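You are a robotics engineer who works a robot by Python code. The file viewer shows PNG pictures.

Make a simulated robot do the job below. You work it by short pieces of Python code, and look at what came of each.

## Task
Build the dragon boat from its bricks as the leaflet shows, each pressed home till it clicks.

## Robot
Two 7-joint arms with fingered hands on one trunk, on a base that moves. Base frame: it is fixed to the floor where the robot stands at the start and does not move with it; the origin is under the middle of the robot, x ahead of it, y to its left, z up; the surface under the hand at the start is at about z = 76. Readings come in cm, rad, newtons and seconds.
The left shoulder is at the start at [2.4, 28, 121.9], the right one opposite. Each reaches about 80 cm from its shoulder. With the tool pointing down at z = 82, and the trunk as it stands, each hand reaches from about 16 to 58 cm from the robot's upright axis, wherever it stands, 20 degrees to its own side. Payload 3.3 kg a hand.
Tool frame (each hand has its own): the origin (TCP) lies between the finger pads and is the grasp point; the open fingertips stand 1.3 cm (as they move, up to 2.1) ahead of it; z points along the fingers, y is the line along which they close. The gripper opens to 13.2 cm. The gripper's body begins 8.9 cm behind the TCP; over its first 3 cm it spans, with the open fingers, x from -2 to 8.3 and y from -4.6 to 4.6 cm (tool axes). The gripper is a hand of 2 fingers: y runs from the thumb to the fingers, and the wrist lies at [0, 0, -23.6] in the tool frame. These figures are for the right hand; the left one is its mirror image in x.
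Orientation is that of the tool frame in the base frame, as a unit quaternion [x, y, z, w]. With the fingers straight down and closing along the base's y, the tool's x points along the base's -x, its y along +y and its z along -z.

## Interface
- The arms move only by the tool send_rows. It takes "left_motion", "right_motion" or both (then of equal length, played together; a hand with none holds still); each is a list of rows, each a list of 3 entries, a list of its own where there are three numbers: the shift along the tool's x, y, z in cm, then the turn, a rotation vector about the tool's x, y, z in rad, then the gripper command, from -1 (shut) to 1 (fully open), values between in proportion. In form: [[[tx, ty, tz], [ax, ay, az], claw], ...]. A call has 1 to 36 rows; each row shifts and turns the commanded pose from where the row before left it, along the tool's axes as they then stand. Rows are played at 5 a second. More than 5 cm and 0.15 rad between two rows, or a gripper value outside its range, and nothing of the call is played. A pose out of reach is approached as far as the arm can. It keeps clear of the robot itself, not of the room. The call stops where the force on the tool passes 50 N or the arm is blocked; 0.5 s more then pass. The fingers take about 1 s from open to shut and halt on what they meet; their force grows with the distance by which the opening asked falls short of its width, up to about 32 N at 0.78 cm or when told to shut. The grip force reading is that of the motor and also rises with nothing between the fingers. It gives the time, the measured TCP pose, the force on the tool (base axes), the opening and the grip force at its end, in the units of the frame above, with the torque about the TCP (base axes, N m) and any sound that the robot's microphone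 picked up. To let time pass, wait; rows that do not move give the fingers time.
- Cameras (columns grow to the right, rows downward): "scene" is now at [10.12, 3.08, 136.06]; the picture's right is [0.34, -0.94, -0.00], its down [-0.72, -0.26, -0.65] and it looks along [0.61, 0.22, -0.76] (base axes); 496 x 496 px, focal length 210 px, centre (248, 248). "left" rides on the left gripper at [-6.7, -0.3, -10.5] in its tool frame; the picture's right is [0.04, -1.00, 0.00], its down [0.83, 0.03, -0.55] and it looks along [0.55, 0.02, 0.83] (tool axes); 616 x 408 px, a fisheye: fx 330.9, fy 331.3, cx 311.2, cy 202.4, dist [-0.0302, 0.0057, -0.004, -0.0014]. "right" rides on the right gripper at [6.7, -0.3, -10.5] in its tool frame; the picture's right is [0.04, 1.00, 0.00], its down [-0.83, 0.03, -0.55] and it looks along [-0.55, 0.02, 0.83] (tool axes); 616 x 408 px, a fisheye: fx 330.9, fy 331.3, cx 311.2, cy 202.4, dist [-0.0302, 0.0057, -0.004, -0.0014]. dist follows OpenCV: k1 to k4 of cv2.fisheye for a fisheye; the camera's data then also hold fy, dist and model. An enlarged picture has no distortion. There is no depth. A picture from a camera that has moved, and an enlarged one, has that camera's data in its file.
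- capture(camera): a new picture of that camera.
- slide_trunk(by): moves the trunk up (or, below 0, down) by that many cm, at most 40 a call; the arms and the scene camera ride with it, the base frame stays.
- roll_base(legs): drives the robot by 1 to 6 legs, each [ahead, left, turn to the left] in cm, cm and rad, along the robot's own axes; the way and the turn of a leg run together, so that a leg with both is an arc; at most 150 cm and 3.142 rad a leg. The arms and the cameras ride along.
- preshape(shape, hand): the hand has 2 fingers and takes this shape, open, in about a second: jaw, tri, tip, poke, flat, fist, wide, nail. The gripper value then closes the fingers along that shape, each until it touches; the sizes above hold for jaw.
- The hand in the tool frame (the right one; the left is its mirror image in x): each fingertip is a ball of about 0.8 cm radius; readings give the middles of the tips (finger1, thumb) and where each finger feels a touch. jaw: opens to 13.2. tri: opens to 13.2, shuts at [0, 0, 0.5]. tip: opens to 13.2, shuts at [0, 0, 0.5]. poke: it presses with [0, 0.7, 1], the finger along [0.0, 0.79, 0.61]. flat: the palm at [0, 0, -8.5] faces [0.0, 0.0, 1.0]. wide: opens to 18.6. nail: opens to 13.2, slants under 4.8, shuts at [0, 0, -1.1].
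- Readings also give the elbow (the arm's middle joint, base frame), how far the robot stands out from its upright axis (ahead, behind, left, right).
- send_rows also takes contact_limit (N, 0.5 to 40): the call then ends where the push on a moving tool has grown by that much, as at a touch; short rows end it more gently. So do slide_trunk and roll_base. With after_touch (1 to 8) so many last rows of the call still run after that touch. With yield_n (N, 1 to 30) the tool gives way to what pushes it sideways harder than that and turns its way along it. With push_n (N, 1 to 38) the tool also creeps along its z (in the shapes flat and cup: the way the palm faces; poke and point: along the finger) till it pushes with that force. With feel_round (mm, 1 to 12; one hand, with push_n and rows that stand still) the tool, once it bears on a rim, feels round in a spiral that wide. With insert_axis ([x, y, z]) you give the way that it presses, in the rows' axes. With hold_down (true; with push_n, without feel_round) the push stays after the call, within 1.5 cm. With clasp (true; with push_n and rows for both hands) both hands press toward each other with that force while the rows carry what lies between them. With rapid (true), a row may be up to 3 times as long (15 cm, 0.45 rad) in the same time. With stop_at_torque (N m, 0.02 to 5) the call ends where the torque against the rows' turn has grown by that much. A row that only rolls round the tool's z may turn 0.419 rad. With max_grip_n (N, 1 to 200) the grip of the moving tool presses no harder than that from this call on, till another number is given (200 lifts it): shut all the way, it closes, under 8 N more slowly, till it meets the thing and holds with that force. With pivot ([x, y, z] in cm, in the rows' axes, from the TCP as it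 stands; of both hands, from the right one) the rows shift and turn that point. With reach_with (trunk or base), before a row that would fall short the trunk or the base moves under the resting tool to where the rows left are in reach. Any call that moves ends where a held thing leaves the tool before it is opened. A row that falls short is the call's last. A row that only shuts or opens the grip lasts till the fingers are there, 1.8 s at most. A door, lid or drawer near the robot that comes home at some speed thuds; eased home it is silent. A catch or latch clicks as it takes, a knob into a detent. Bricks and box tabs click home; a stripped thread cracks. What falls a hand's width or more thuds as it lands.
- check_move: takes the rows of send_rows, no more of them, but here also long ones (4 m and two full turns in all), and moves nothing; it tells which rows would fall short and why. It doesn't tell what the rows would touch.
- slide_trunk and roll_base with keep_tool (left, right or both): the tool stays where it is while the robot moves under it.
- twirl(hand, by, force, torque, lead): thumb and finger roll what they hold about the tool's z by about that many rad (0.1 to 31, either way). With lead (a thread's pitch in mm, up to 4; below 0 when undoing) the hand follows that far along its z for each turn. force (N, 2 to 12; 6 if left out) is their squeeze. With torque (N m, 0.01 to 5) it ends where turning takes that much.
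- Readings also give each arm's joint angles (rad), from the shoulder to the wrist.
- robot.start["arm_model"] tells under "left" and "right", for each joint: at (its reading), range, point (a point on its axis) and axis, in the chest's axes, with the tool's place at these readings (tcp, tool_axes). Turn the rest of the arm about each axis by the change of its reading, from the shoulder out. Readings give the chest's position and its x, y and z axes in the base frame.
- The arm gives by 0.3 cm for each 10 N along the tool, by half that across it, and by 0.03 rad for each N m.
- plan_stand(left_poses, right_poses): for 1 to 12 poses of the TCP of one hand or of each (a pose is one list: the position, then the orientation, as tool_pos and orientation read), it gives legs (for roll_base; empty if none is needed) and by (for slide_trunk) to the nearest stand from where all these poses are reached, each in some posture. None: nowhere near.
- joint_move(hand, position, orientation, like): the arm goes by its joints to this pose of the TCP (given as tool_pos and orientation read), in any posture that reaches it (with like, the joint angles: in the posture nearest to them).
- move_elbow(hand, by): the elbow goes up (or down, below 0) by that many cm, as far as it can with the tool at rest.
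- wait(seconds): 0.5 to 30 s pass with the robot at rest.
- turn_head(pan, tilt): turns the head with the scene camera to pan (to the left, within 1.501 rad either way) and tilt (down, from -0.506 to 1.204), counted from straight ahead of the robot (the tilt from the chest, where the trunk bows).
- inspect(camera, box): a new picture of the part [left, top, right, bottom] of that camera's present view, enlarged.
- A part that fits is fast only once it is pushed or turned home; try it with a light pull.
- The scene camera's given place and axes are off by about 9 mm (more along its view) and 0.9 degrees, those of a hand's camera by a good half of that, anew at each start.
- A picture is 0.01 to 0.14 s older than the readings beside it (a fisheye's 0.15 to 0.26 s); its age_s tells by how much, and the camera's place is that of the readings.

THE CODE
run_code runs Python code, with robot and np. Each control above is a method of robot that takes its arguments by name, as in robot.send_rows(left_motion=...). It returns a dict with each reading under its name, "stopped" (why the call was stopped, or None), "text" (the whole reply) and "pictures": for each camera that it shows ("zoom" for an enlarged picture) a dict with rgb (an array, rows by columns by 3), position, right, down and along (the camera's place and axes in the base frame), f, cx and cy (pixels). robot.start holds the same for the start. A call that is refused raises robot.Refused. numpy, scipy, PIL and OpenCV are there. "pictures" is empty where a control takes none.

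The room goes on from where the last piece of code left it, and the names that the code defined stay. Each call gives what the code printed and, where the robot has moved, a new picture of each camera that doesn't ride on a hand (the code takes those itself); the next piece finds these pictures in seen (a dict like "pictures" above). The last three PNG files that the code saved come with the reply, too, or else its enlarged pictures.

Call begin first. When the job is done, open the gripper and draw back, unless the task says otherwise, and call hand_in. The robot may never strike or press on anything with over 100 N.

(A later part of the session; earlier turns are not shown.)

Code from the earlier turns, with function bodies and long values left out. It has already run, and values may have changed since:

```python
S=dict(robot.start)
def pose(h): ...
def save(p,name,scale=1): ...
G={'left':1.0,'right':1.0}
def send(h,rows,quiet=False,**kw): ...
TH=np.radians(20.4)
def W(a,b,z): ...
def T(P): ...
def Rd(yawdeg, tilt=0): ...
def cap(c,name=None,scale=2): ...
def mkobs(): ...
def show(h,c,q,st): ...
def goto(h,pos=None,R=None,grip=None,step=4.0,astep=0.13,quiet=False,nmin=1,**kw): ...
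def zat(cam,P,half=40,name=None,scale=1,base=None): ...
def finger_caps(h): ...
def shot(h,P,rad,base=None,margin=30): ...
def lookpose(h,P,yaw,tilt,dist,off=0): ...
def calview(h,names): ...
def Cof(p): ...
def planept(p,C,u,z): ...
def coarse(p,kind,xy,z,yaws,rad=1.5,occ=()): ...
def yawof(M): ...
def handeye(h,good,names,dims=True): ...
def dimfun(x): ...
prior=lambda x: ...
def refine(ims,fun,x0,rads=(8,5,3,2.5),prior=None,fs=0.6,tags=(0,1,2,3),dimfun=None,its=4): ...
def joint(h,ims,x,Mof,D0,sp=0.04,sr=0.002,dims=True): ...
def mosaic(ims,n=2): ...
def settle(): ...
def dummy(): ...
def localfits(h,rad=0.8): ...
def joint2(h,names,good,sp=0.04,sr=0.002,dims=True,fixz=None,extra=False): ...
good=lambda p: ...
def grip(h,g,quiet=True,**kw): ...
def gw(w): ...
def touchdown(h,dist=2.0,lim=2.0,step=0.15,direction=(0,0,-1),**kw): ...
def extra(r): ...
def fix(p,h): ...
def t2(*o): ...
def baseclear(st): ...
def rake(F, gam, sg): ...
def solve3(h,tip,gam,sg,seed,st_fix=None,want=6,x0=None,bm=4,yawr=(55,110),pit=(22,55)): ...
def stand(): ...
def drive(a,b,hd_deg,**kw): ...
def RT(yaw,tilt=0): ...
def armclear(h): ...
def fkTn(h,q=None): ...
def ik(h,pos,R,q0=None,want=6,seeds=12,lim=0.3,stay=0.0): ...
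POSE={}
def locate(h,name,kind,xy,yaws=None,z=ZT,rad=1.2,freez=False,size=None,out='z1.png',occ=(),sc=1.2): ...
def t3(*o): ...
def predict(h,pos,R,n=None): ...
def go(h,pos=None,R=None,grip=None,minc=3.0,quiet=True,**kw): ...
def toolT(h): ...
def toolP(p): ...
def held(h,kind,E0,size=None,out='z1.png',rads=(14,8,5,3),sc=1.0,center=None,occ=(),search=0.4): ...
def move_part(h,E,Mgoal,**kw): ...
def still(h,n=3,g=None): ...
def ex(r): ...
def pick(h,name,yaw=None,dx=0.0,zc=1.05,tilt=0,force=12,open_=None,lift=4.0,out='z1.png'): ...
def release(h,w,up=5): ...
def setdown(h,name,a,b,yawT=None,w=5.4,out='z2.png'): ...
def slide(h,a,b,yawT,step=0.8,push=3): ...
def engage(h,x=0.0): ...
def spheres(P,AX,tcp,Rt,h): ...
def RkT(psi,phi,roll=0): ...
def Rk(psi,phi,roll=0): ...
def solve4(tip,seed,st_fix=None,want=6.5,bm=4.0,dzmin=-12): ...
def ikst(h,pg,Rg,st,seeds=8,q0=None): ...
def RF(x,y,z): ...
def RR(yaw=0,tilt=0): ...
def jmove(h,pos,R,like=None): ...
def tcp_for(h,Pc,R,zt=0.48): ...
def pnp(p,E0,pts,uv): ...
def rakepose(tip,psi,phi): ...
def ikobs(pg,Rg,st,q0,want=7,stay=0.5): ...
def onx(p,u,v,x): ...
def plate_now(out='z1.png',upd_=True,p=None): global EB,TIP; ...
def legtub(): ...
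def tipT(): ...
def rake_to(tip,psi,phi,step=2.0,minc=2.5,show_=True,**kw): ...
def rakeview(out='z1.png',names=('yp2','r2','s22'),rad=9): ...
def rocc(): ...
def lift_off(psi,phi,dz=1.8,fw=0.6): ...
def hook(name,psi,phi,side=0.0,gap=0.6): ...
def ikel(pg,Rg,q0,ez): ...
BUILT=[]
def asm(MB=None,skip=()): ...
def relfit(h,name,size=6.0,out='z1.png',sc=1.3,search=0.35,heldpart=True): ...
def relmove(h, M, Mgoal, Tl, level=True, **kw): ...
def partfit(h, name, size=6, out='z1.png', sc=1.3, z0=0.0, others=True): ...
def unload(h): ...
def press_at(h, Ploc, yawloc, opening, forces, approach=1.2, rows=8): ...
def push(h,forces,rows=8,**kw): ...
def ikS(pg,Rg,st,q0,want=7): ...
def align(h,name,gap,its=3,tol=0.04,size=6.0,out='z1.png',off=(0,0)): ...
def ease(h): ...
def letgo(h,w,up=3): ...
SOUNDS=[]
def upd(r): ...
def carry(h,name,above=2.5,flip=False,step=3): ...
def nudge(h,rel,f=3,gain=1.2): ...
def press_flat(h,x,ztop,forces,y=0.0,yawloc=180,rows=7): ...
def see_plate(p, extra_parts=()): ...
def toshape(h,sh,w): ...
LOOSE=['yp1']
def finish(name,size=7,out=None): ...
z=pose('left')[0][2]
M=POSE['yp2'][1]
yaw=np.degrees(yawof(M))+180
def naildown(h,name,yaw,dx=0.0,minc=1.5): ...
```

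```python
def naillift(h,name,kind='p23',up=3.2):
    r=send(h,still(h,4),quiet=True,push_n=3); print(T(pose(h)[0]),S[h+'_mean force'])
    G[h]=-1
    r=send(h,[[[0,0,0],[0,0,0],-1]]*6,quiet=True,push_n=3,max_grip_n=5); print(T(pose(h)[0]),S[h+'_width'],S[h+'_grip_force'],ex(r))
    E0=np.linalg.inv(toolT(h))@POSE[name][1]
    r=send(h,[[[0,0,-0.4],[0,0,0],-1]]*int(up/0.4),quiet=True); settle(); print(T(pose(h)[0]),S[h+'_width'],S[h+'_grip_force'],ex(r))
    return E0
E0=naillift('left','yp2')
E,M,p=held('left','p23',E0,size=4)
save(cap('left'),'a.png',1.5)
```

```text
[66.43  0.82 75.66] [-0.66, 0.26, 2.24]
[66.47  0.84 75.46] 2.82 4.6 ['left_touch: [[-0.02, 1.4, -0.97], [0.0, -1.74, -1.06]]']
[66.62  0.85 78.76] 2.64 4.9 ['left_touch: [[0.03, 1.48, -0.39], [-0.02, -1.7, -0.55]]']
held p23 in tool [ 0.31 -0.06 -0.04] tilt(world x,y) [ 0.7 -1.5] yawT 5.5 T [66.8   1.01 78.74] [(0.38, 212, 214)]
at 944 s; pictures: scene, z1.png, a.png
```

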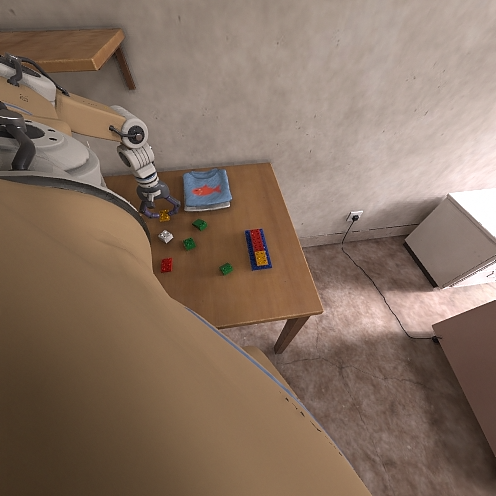

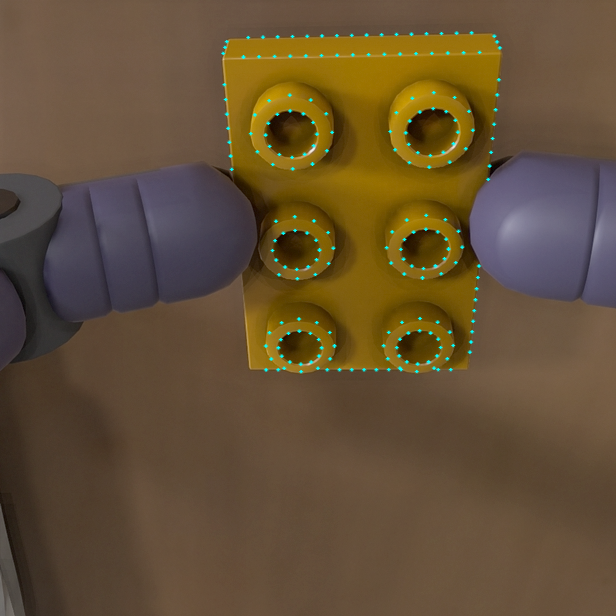

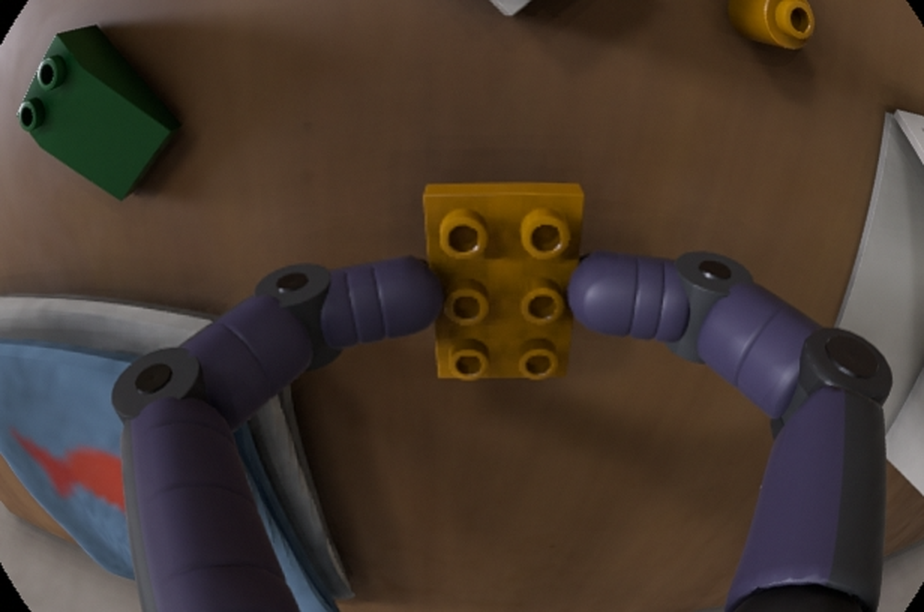

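```python
go('left',W(65,-2,80.8),step=1.0); 
go('left',W(60,-12,82.3),step=1.5); settle(); print(S['left_width'])
carry('left','yp2',above=2.0,step=1.8)
rel=align('left','yp2',0.8,its=3,size=6.5)
save(cap('left'),'a.png',1.5)
```

```text
2.64
[1.346, 0.974, -1.648, 1.529, -1.253, -0.12, 1.581] 2.63
yp2 rel xyz [0.14 0.1  1.9 ] rot deg [-0.5  0.9 -0.3] plate T [ 49.58 -29.66  75.99] -0.2 [(0.33, 212, 213)] [(0.34, 404, 411)]
yp2 rel xyz [-0.01 -0.02  0.83] rot deg [-0.1 -0.1  0.1] plate T [ 49.61 -29.76  75.99] -0.1 [(0.31, 212, 213)] [(0.37, 382, 385)]
at 953 s; pictures: scene, z1.png, a.png
```

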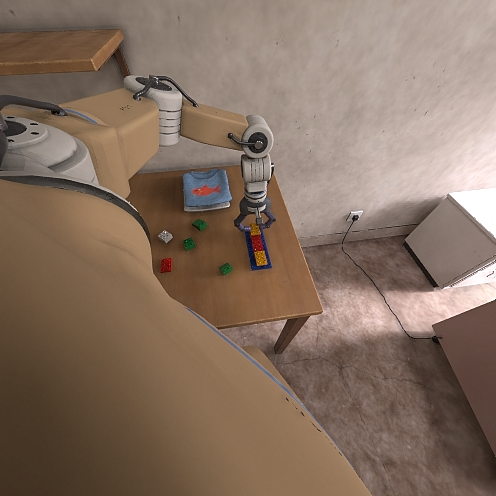

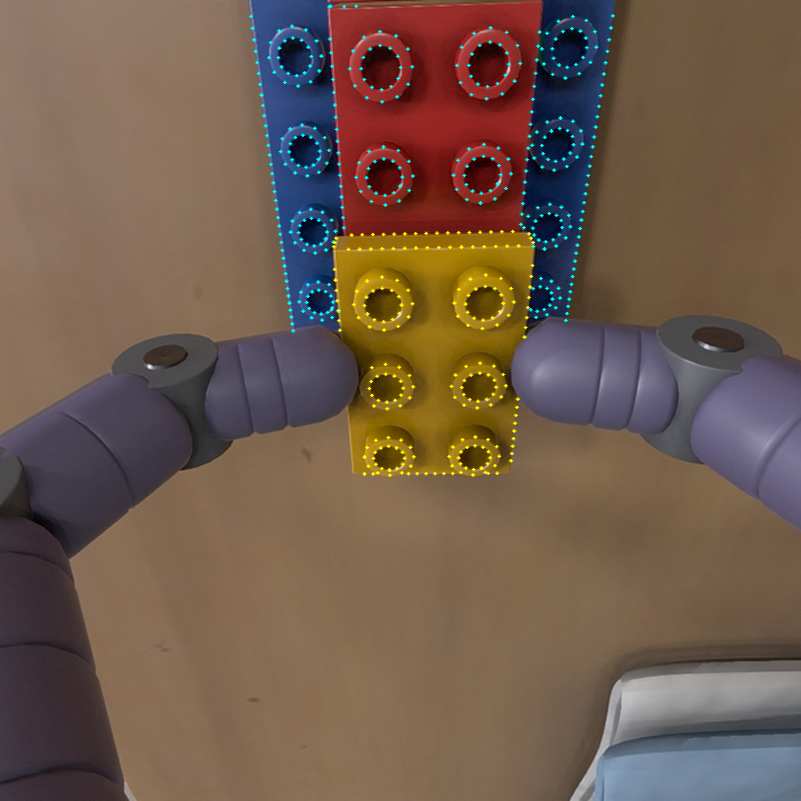

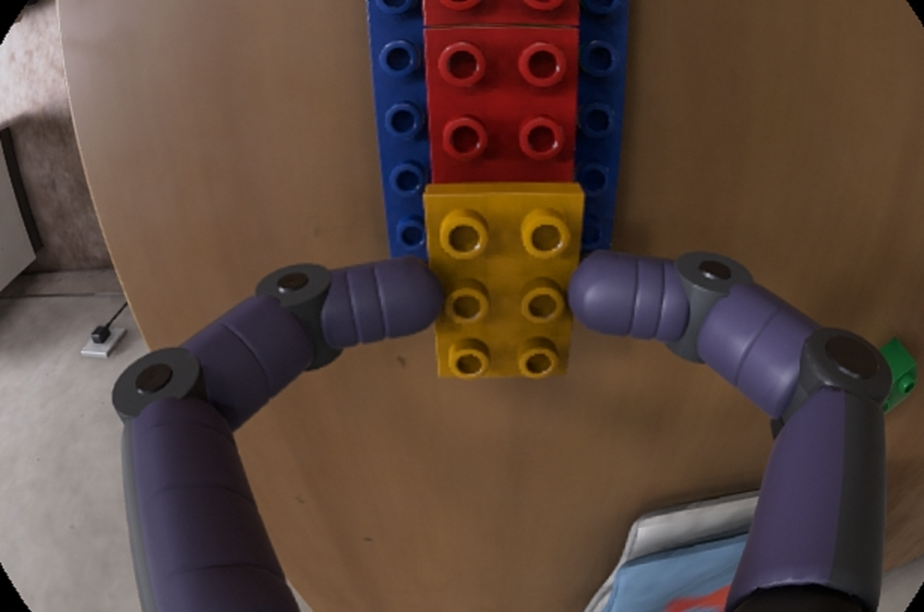

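```python
r=touchdown('left',1.0,lim=2,step=0.08); settle(); print(S['left_mean force'],ex(r)[-1:])
rel,*_=relfit('left','yp2',size=6.5)
```

```text
[0.35, -0.26, -0.02] ["stopped in row 10 (left hand): the force on the tool changed by as much as was asked; the commanded pose now lies on the row's line, as far along as the tool got"]
yp2 rel xyz [ 0.01 -0.01  0.31] rot deg [-0.1  0.7 -0.1] plate T [ 49.63 -29.7   75.96] 0.1 [(0.34, 213, 213)] [(0.34, 372, 376)]
at 956 s; pictures: scene, z1.png
```

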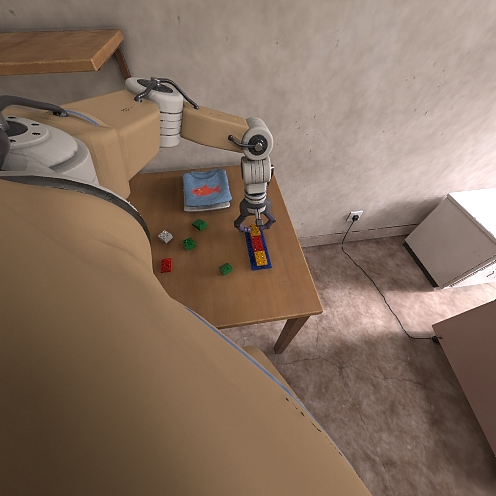

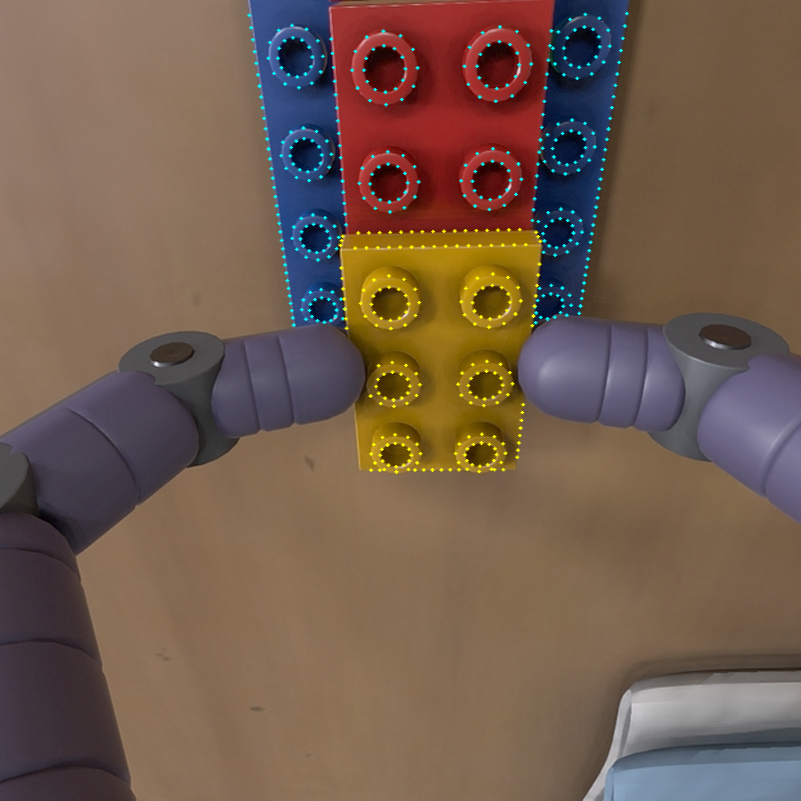

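```python
push('left',(3,5),rows=5)
rel,*_=relfit('left','yp2',size=6.5)
```

```text
3 [ 55.02 -29.72  78.85] [-0.41, -0.42, 2.43] 2.62 ['left_touch: [[-0.08, 1.5, -0.52], [0.01, -1.73, -0.48]]']
5 [ 54.9  -29.75  78.77] [-0.39, 0.05, 3.74] 2.68 ['left_touch: [[0.02, 1.48, -0.53], [0.05, -1.72, -0.46]]']
yp2 rel xyz [ 0.   -0.02  0.28] rot deg [-0.1  1.7 -0.1] plate T [ 49.57 -29.6   75.91] 0.2 [(0.39, 212, 214)] [(0.42, 392, 397)]
at 958 s; pictures: scene, z1.png
```

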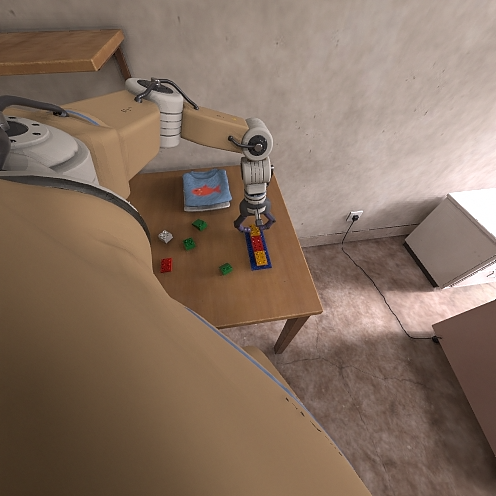

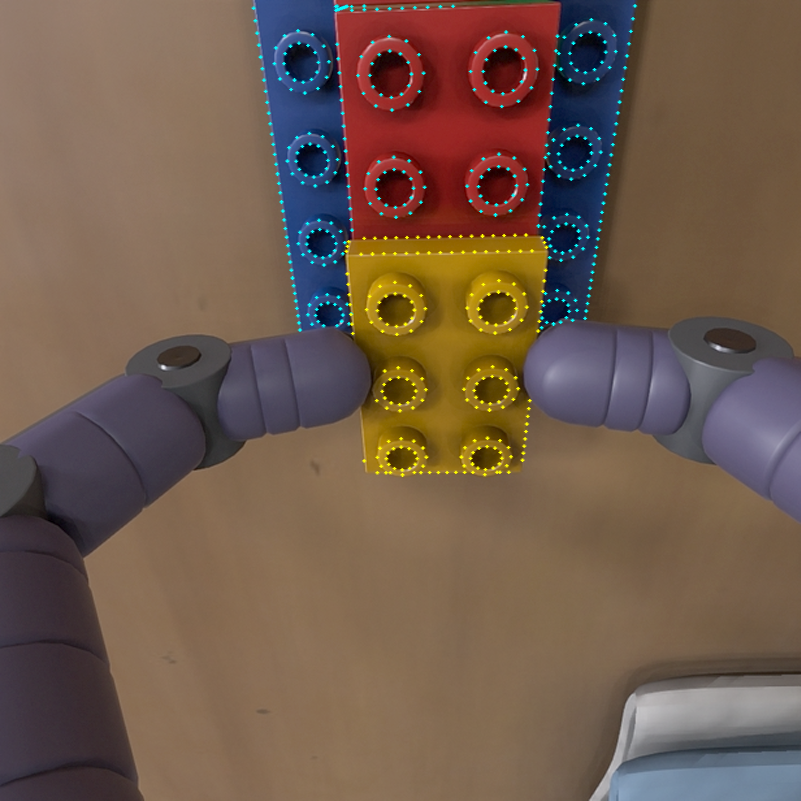

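```python
letgo('left',4.2,up=4.5)
toshape('left','jaw',0)
LOOSE.append('yp2')
ok=press_flat('left',4.7,2.56+0.64+0.3,(10,16,22)); print(ok)
finish('yp2',out='z1.png')
print(SOUNDS[-3:])
```

```text
plate [ 49.65 -29.6   76.01] 0.1 [(0.43, 470, 499)]
plate [ 49.64 -29.58  76.09] 0.2 [(0.36, 473, 505)]
touch 0.19 ["stopped in row 7 (left hand): the force on the tool changed by as much as was asked; the commanded pose now lies on the row's line, as far along as the tool got"]
10 [ 54.39 -29.6   81.25] [-0.84, 1.73, 7.73] 0.0 []
   >> heard: click
16 [ 54.39 -29.62  80.95] [-0.89, 2.66, 13.76] 0.0 ['heard: click']
True
yp2 placed: xyz [-0.01 -0.01  0.01] rot [ 0.1  0.3 -0. ] plate T [ 49.69 -29.67  76.1 ] 0.0 [(0.27, 791, 799)]
[(822.3, 'heard: click'), (895.8, 'heard: click'), (979.5, 'heard: click')]
at 986 s; pictures: scene, z1.png
```

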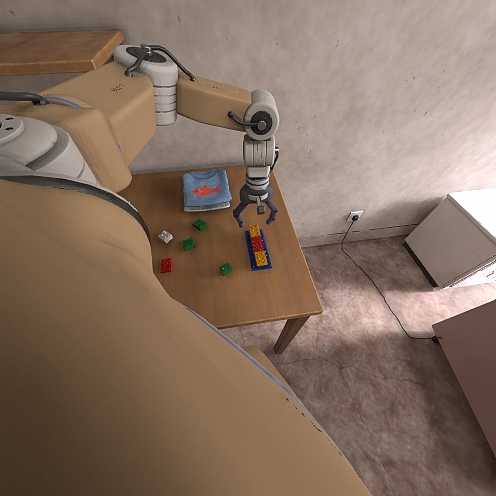

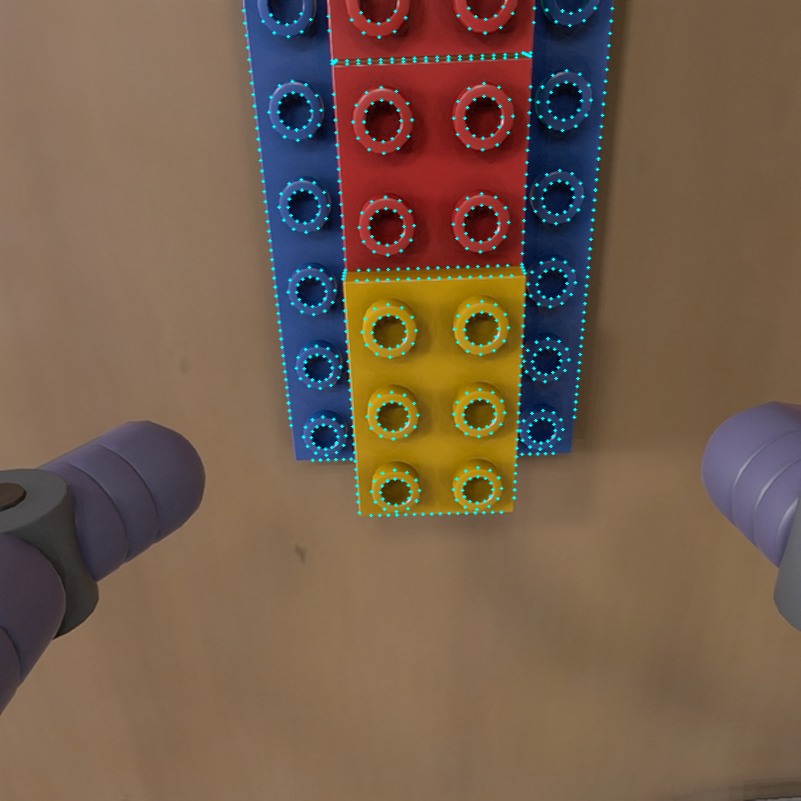

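```python
go('left',W(55,-15,85),RT(200,0),step=3)
go('left',W(57.3,-1.0,81.5),RT(227.5,0),grip=gw(5.6),step=2.5); settle()
print(S['left_joint angles'],armclear('left'))
M,p=locate('left','wh','b22',POSE['wh'][1][:2,3],yaws=yawof(POSE['wh'][1])+np.radians(np.arange(-15,16,5)))
save(cap('left'),'a.png',1.5)
```

```text
[1.344, 1.826, -1.861, 1.89, -1.051, -0.096, 1.899] {'shelf': (8.2, 12), 'table': (9.3, 22)}
wh score 2.26 T [58.85  0.6  75.95] yawT 47.2 [(0.39, 185, 193)]
at 990 s; pictures: scene, z1.png, a.png
```

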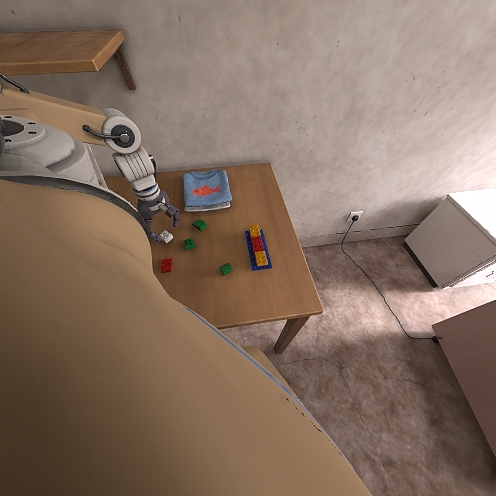

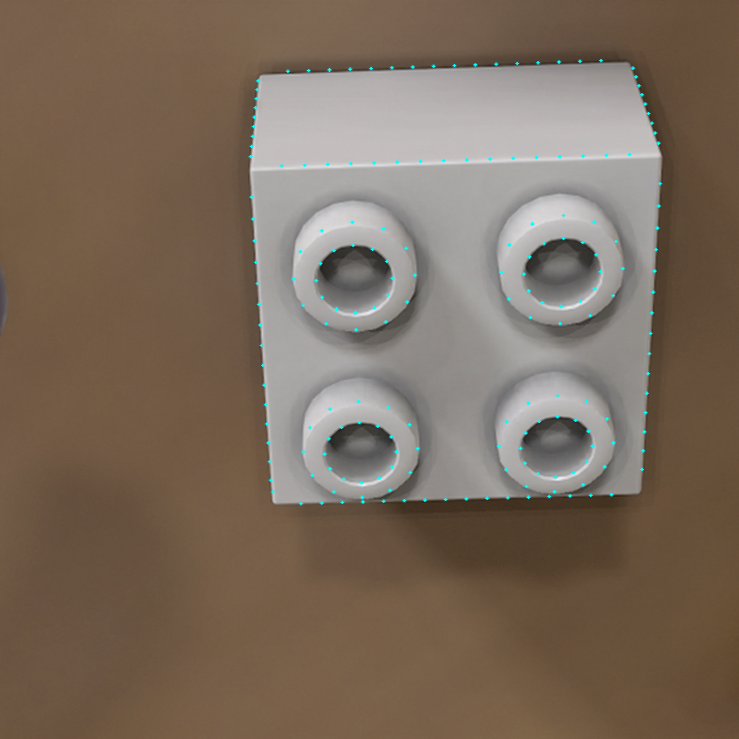

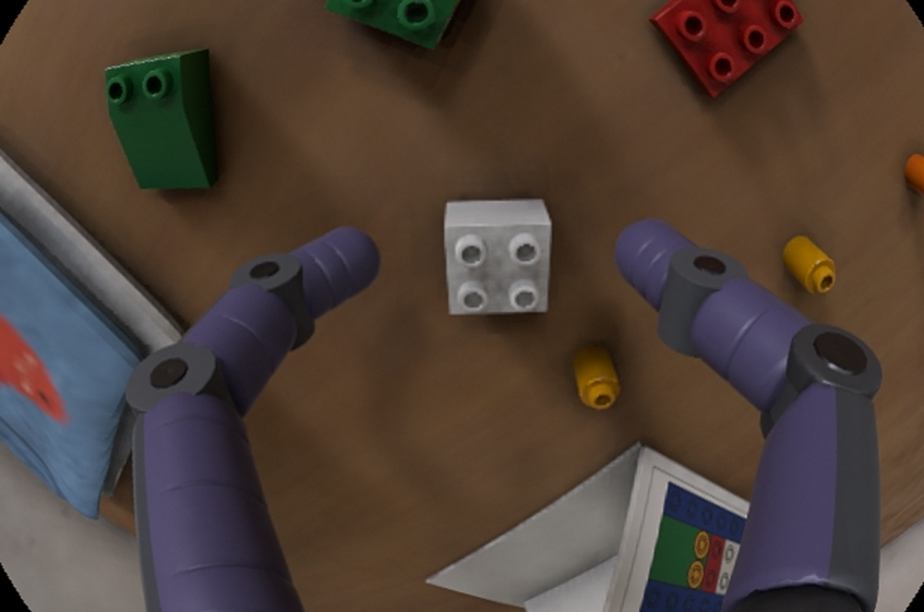

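```python
M=POSE['wh'][1]
E,M,p=pick('left','wh',yaw=np.degrees(yawof(M))+180,zc=1.4,force=20,out='a.png')
go('left',W(56,-10,84),RT(205,0),step=2)
carry('left','wh',above=2.2,step=2.5)
rel=align('left','wh',0.8,its=3,size=6.5)
```

```text
grip 2.74 19.6 ['left_touch: [[0.02, 1.85, 0.48], [0.03, -1.38, 0.43]]']
held b22 in tool [0.07 0.19 1.71] tilt(world x,y) [1.4 0. ] yawT 47.5 T [58.88  0.6  80.15] [(0.51, 168, 172)]
[1.51, 0.955, -1.834, 1.82, -1.243, -0.14, 1.895] 2.74
wh rel xyz [0.08 0.04 2.1 ] rot deg [-0.6 -0.7  0.1] plate T [ 49.52 -29.61  75.94] -0.0 [(0.17, 169, 175)] [(0.33, 660, 682)]
wh rel xyz [ 0.06 -0.08  0.91] rot deg [-0.4 -0.1  0.1] plate T [ 49.6  -29.67  76.08] 0.0 [(0.18, 171, 175)] [(0.32, 693, 709)]
wh rel xyz [-0.06  0.03  0.78] rot deg [ 0.2  0.  -0.2] plate T [ 49.47 -29.73  75.88] 0.1 [(0.15, 170, 175)] [(0.31, 699, 718)]
wh rel xyz [ 0.04 -0.04  0.8 ] rot deg [ 0.2  0.1 -0.2] plate T [ 49.54 -29.51  76.08] 0.1 [(0.18, 170, 175)] [(0.36, 702, 711)]
at 1008 s; pictures: scene, a.png, z1.png
```

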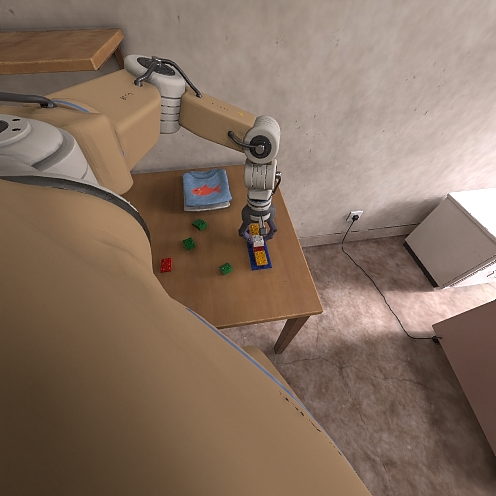

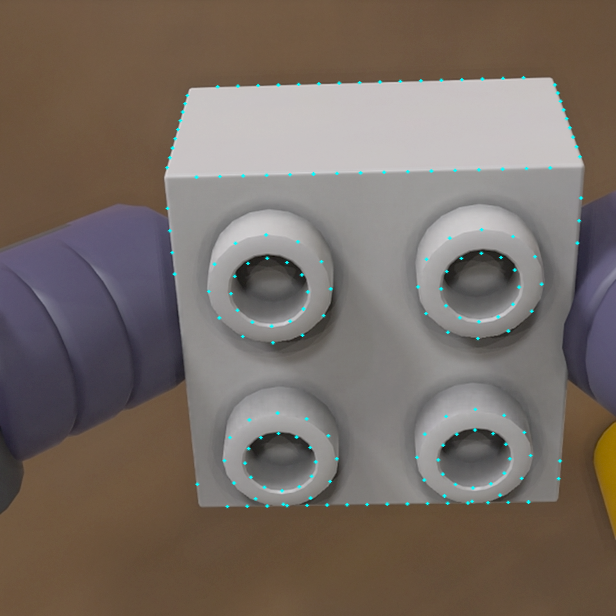

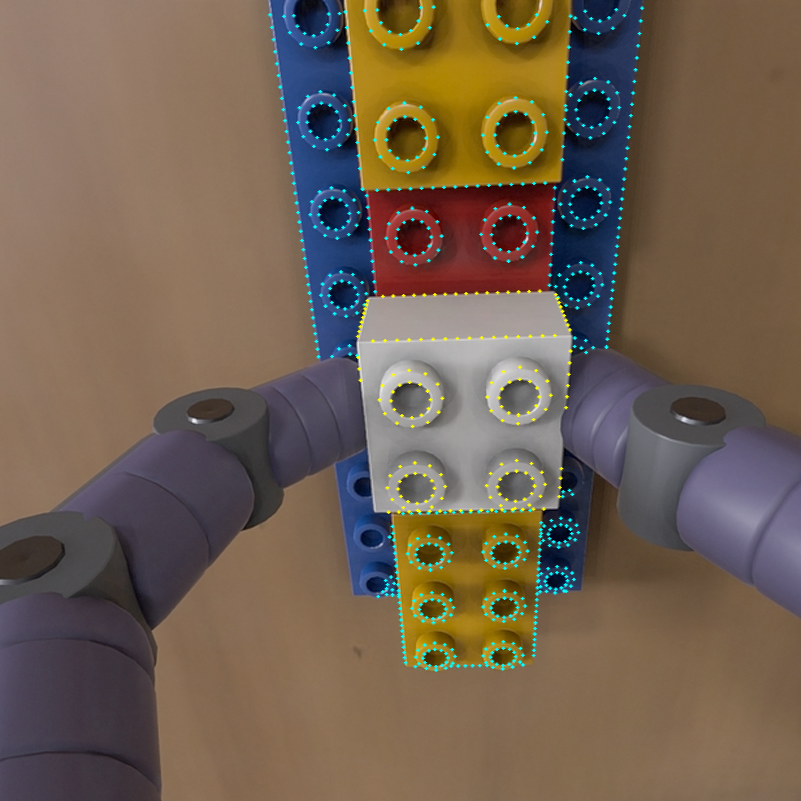

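```python
r=touchdown('left',1.0,lim=2.5,step=0.08); settle(); print(S['left_mean force'],ex(r)[-1:])
rel,*_=relfit('left','wh',size=6.5)
```

```text
[0.5, 0.96, 1.29] ["stopped in row 9 (left hand): the force on the tool changed by as much as was asked; the commanded pose now lies on the row's line, as far along as the tool got"]
wh rel xyz [0.02 0.01 0.31] rot deg [ 0.2 -1.   0.2] plate T [ 49.6  -29.58  75.99] -0.3 [(0.17, 170, 174)] [(0.31, 721, 731)]
at 1011 s; pictures: scene, z1.png
```

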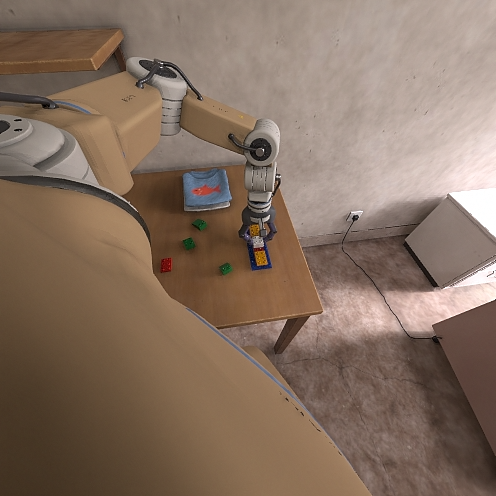

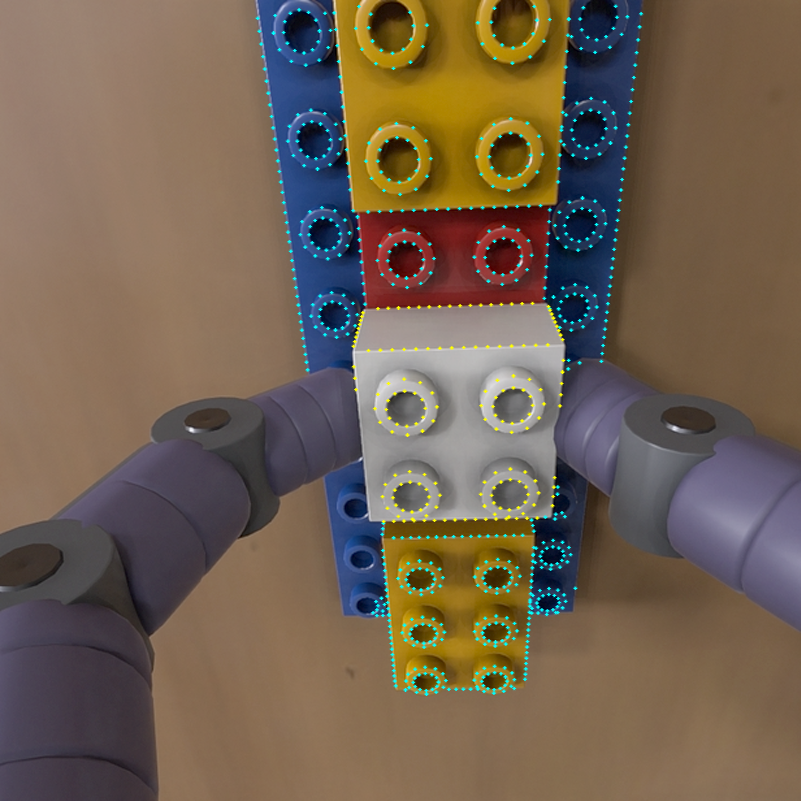

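```python
ok=push('left',(5,9,13,17),rows=6); print(ok)
rel,*_=relfit('left','wh',size=6.5)
```

```text
5 [ 49.53 -29.56  80.6 ] [0.39, 0.78, 3.58] 2.75 ['left_touch: [[-0.03, 1.65, 0.38], [-0.03, -1.37, 0.34]]']
9 [ 49.5  -29.51  80.54] [-0.23, 1.25, 7.76] 2.77 ['left_touch: [[0.1, 1.68, 0.41], [-0.02, -1.44, 0.44]]']
13 [ 49.56 -29.56  80.26] [-0.72, 1.39, 9.92] 2.77 ['left_touch: [[-0.01, 1.74, 0.38], [0.02, -1.49, 0.39]]']
   >> heard: click
17 [ 49.57 -29.46  80.06] [-1.23, 1.82, 15.3] 2.8 ['left_touch: [[0.03, 1.71, 0.34], [0.05, -1.51, 0.38]]', 'heard: click']
True
wh rel xyz [ 0.03  0.   -0.02] rot deg [ 0.  -0.5  0.2] plate T [ 49.54 -29.58  76.03] -0.2 [(0.17, 169, 173)] [(0.37, 707, 716)]
at 1017 s; pictures: scene, z1.png
```

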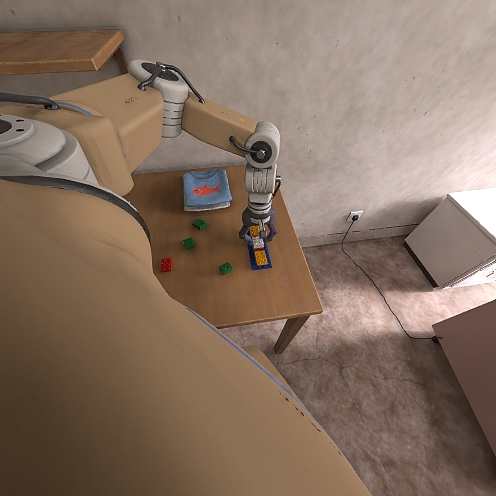

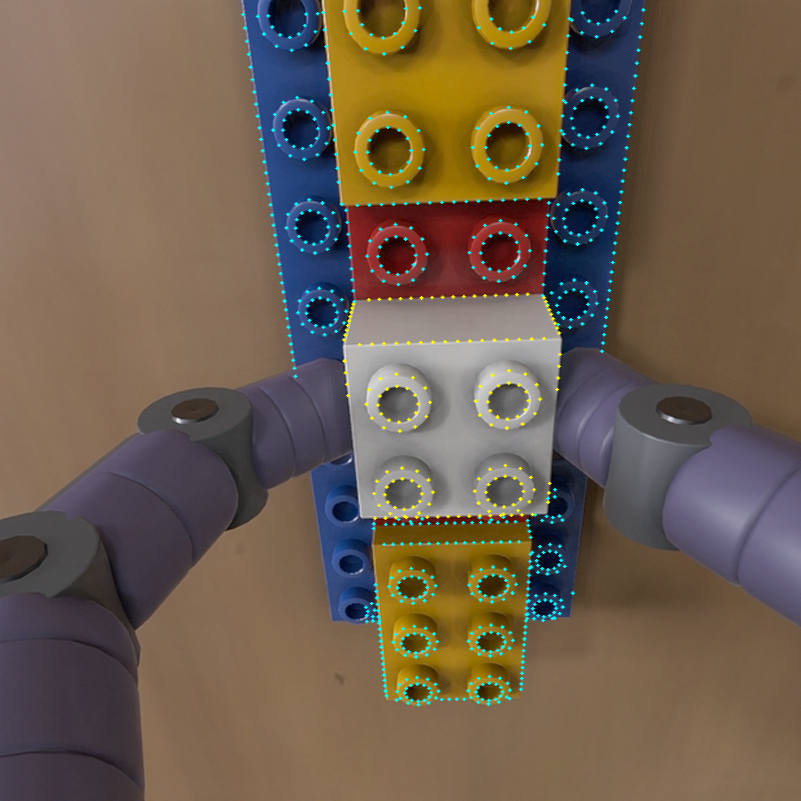

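```python
letgo('left',5.6,up=3.5); settle()
x=partfit('left','wh',size=7,out='a.png'); BUILT.append('wh')
go('left',W(52,-14,84.5),RT(195,0),step=3)
go('left',W(53.2,-8.0,81.3),RT(200,0),grip=gw(5.6),step=2); settle()
M,p=locate('left','g22','b22',POSE['g22'][1][:2,3],yaws=yawof(POSE['g22'][1])+np.radians(np.arange(-15,16,5)))
```

```text
wh placed: xyz [ 0.01  0.   -0.  ] rot [-0.  -0.4  0.1] plate T [ 49.57 -29.83  75.84] -0.2 [(0.29, 1242, 1260)]
g22 score 1.77 T [54.39 -7.42 76.  ] yawT 19.7 [(0.37, 189, 193)]
at 1027 s; pictures: scene, a.png, z1.png
```

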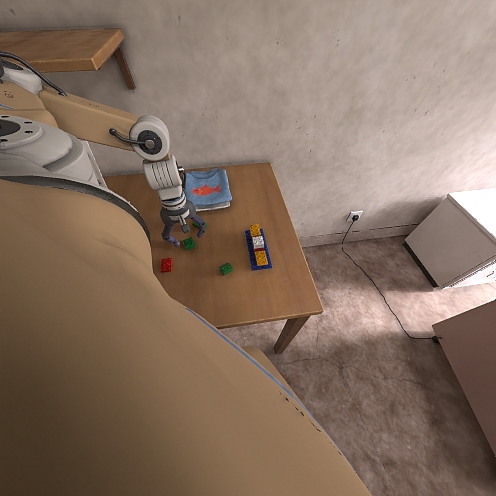

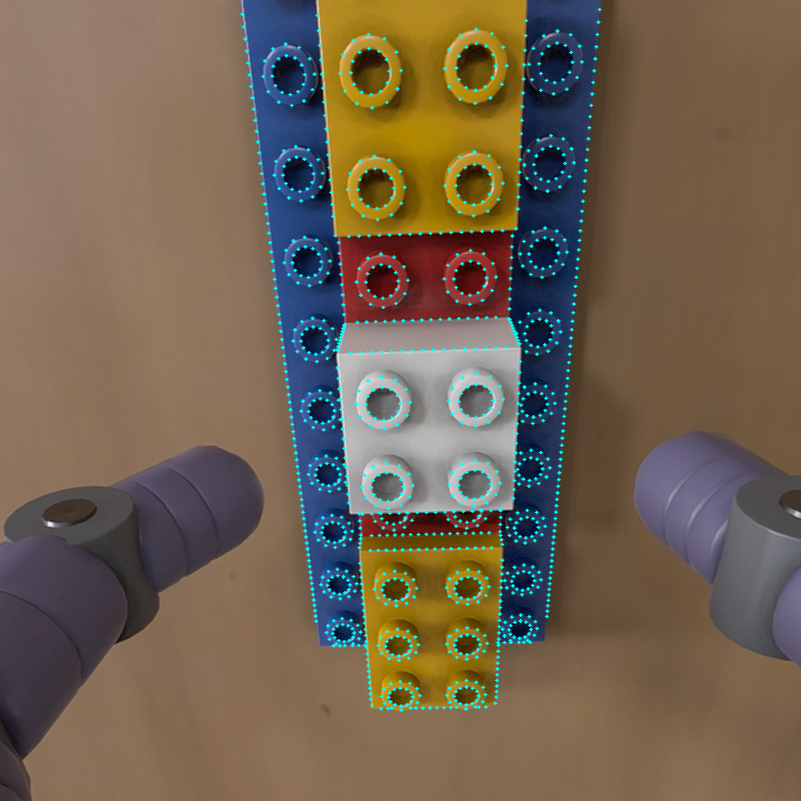

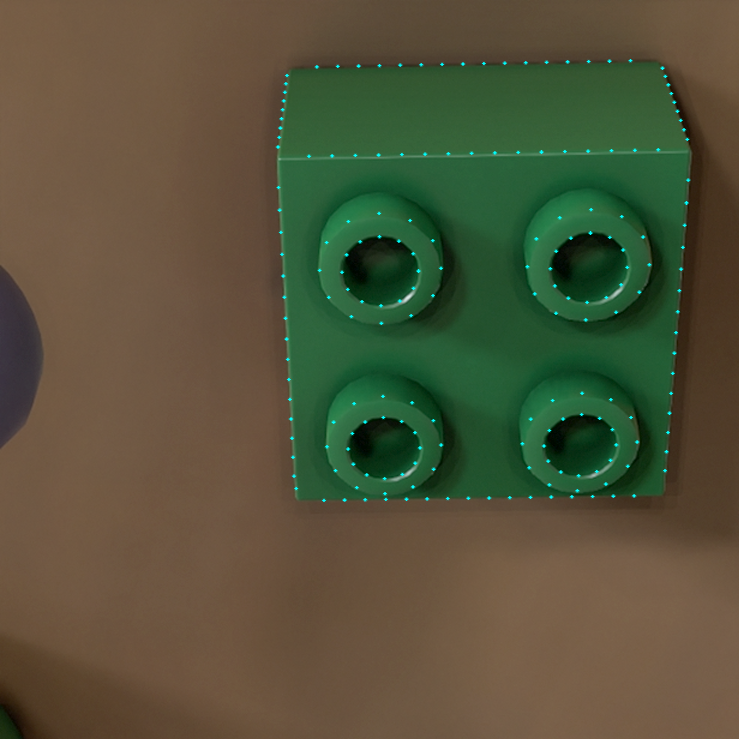

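```python
M=POSE['g22'][1]
E,M,p=pick('left','g22',yaw=np.degrees(yawof(M))+180,zc=1.4,force=20,out='a.png')
go('left',W(54,-12,85),RT(192,0),step=2)
carry('left','g22',above=2.2,step=2.5)
rel=align('left','g22',0.8,its=3,size=6.5,tol=0.06)
```

```text
grip 2.78 20.4 ['left_touch: [[-0.02, 1.56, 0.51], [-0.03, -1.48, 0.34]]']
held b22 in tool [0.02 0.09 1.9 ] tilt(world x,y) [-0.1  0. ] yawT 19.6 T [54.58 -7.23 80.06] [(0.36, 169, 174)]
[1.539, 0.951, -1.861, 1.614, -1.237, -0.051, 1.705] 2.78
g22 rel xyz [-0.04 -0.09  2.11] rot deg [-0.1 -0.2  0. ] plate T [ 49.53 -29.73  75.95] -0.2 [(0.33, 168, 174)] [(0.3, 509, 517)]
g22 rel xyz [0.09 0.   0.79] rot deg [-0.2 -0.2  0. ] plate T [ 49.53 -29.67  76.02] -0.2 [(0.3, 170, 175)] [(0.34, 468, 476)]
g22 rel xyz [0.03 0.01 0.81] rot deg [ 0.4 -0.2 -0. ] plate T [ 49.52 -29.7   76.06] -0.3 [(0.3, 171, 175)] [(0.35, 455, 461)]
at 1042 s; pictures: scene, a.png, z1.png
```

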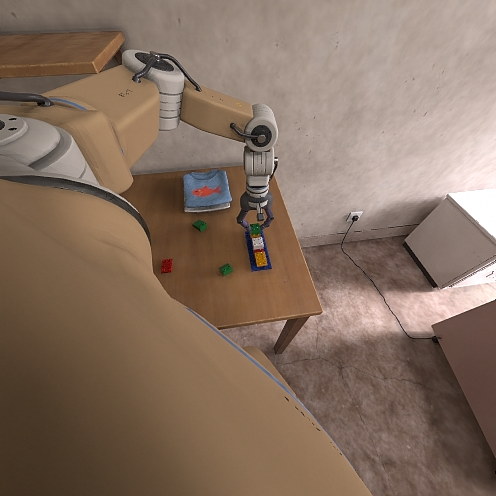

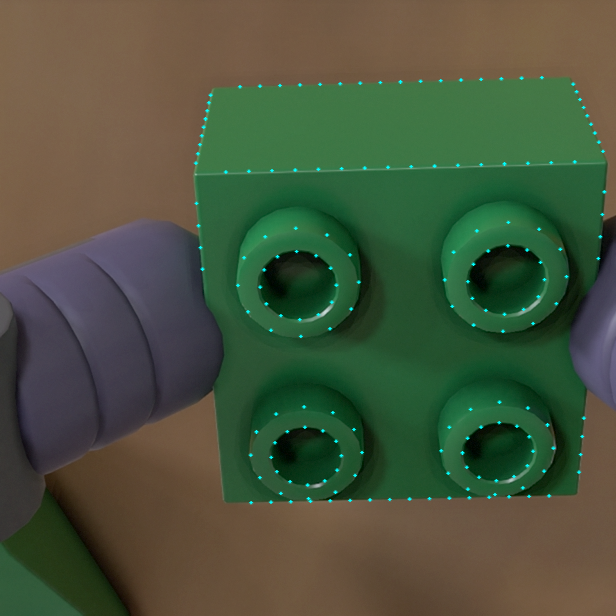

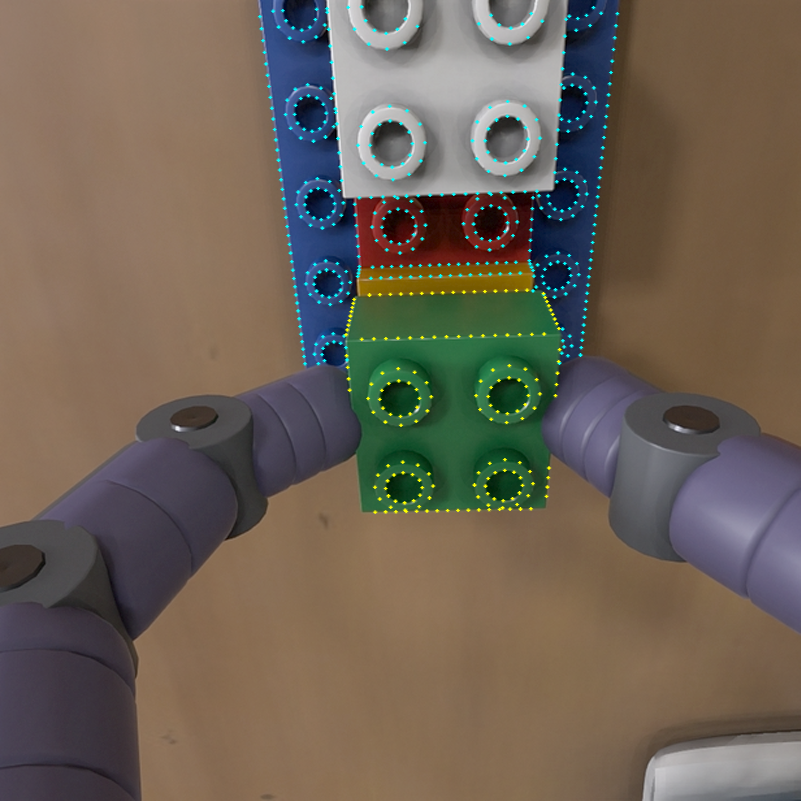

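```python
def seat(name,forces=(5,9,13,17),lim=2.5,size=6.5):
    r=touchdown('left',1.0,lim=lim,step=0.08); settle(); print(S['left_mean force'],ex(r)[-1:])
    rel,*_=relfit('left',name,size=size)
    if np.hypot(*rel[:2,3])<0.05 and rel[2,3]<0.37:
        ok=push('left',forces,rows=6); print(ok)
        rel,*_=relfit('left',name,size=size); return ok,rel
    return None,rel
ok,rel=seat('g22')
```

```text
[0.7, 0.16, 0.39] ["stopped in row 8 (left hand): the force on the tool changed by as much as was asked; the commanded pose now lies on the row's line, as far along as the tool got"]
g22 rel xyz [ 0.02 -0.01  0.29] rot deg [ 0.6 -0.2  0. ] plate T [ 49.56 -29.64  76.03] -0.2 [(0.29, 172, 175)] [(0.35, 446, 455)]
5 [ 54.33 -29.77  81.34] [-0.17, 0.8, 3.91] 2.84 ['left_touch: [[-0.07, 1.61, 0.32], [-0.07, -1.54, 0.38]]']
9 [ 54.3  -29.76  81.34] [-0.57, 1.38, 7.67] 2.85 ['left_touch: [[0.01, 1.62, 0.35], [0.0, -1.52, 0.4]]']
   >> heard: click
13 [ 54.36 -29.72  80.9 ] [-0.28, 0.9, 9.54] 2.87 ['left_touch: [[0.04, 1.59, 0.34], [0.0, -1.5, 0.4]]', 'heard: click']
True
g22 rel xyz [ 0.02 -0.01 -0.04] rot deg [-0.  -0.1  0.1] plate T [ 49.53 -29.72  76.08] -0.2 [(0.3, 173, 175)] [(0.33, 471, 480)]
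at 1049 s; pictures: scene, z1.png
```

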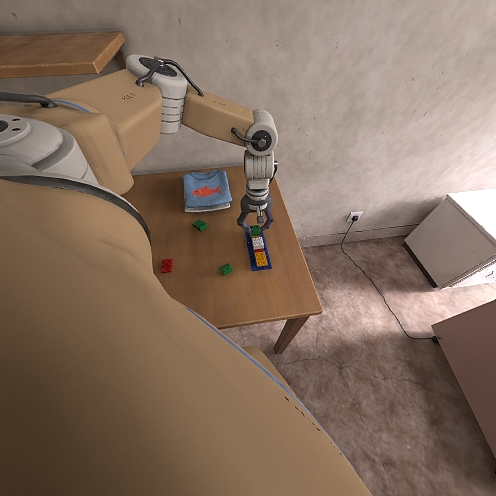

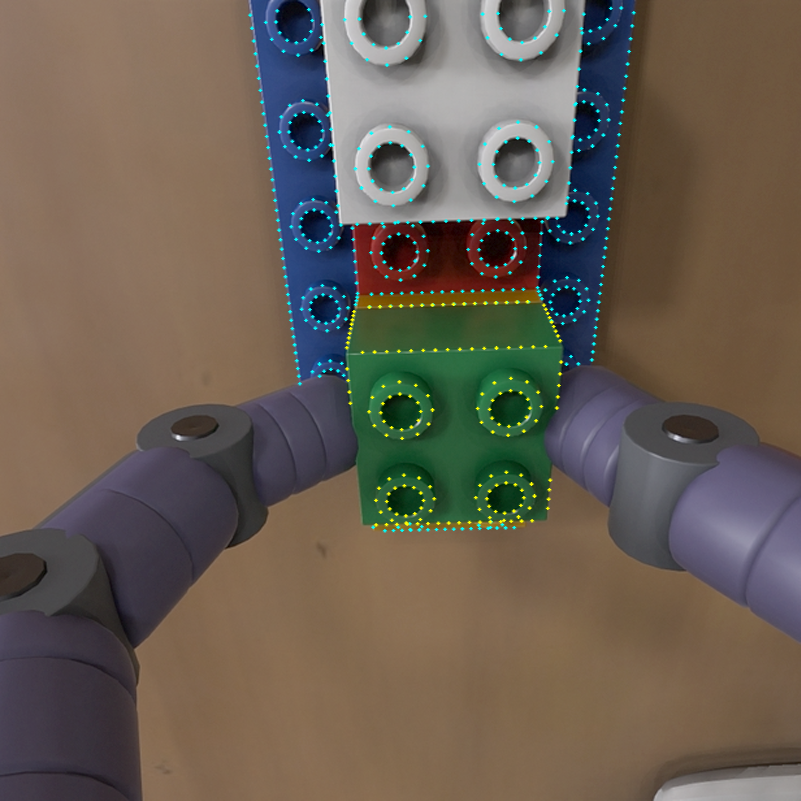

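```python
letgo('left',5.6,up=3.5); settle()
x=partfit('left','g22',size=7,out='a.png'); BUILT.append('g22')
go('left',W(56,-24,89),RT(185,0),step=2.5)
drive(-7.5,-22,-55); print(stand(),legtub(),T(pose('left')[0]))
go('left',W(42.0,-19.0,82),RT(205,0),grip=gw(5.6),step=2); settle()
M,p=locate('left','s22','s22',POSE['s22'][1][:2,3],yaws=yawof(POSE['s22'][1])+np.radians(np.arange(-15,16,5)))
print(body('s22'),body('s23'))
```

```text
g22 placed: xyz [ 0.01 -0.   -0.03] rot [ 0.1 -0.2  0.1] plate T [ 49.49 -29.68  76.01] -0.2 [(0.31, 833, 858)]
stand [ -7.94 -22.31] -55.4 dz 1.0 None []
leg [33.6 20.1] [35.7 23.3] tub [-9.6 52.7] model 7.4 {}
[ -7.94 -22.31  -0.97   0.99] None [ 48.34 -24.88  88.96]
s22 score 1.51 T [ 43.31 -18.45  75.95] yawT 25.4 [(0.48, 153, 164)]
([(-1.578, 0), (1.578, 0), (1.578, 0.62), (0.0, 1.92), (-1.578, 1.92)], 1.578, 1.92, [(-0.8, -0.8), (-0.8, 0.8)], [(array([0., 1., 0.]), 1.578), (array([ 0., -1.,  0.]), 1.578), (array([ 0.,  0., -1.]), np.float64(-0.0)), (array([ 1.,  0., -0.]), np.float64(1.578)), (array([0.64, 0.  , 0.77]), np.float64(1.4818891662171148)), (array([0., 0., 1.]), np.float64(1.92)), (array([-1.,  0., -0.]), np.float64(1.578))]) ([(-2.3780000000000006, 0), (2.3780000000000006, 0), (2.3780000000000006, 0.62), (-0.8000000000000003, 1.92), (-2.3780000000000006, 1.92)], 1.578, 1.92, [(-1.6, -0.8), (-1.6, 0.8)], [(array([0., 1., 0.]), 1.578), (array([ 0., -1.,  0.]), 1.578), (array([ 0.,  0., -1.]), np.float64(-0.0)), (array([ 1.,  0., -0.]), np.float64(2.3780000000000006)), (array([0.38, 0.  , 0.93]), np.float64(1.4741798378409063)), (array([0., 0., 1.]), np.float64(1.92)), (array([-1.,  0., -0.]), np.float64(2.3780000000000006))])
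at 1060 s; pictures: scene, a.png, z1.png
```

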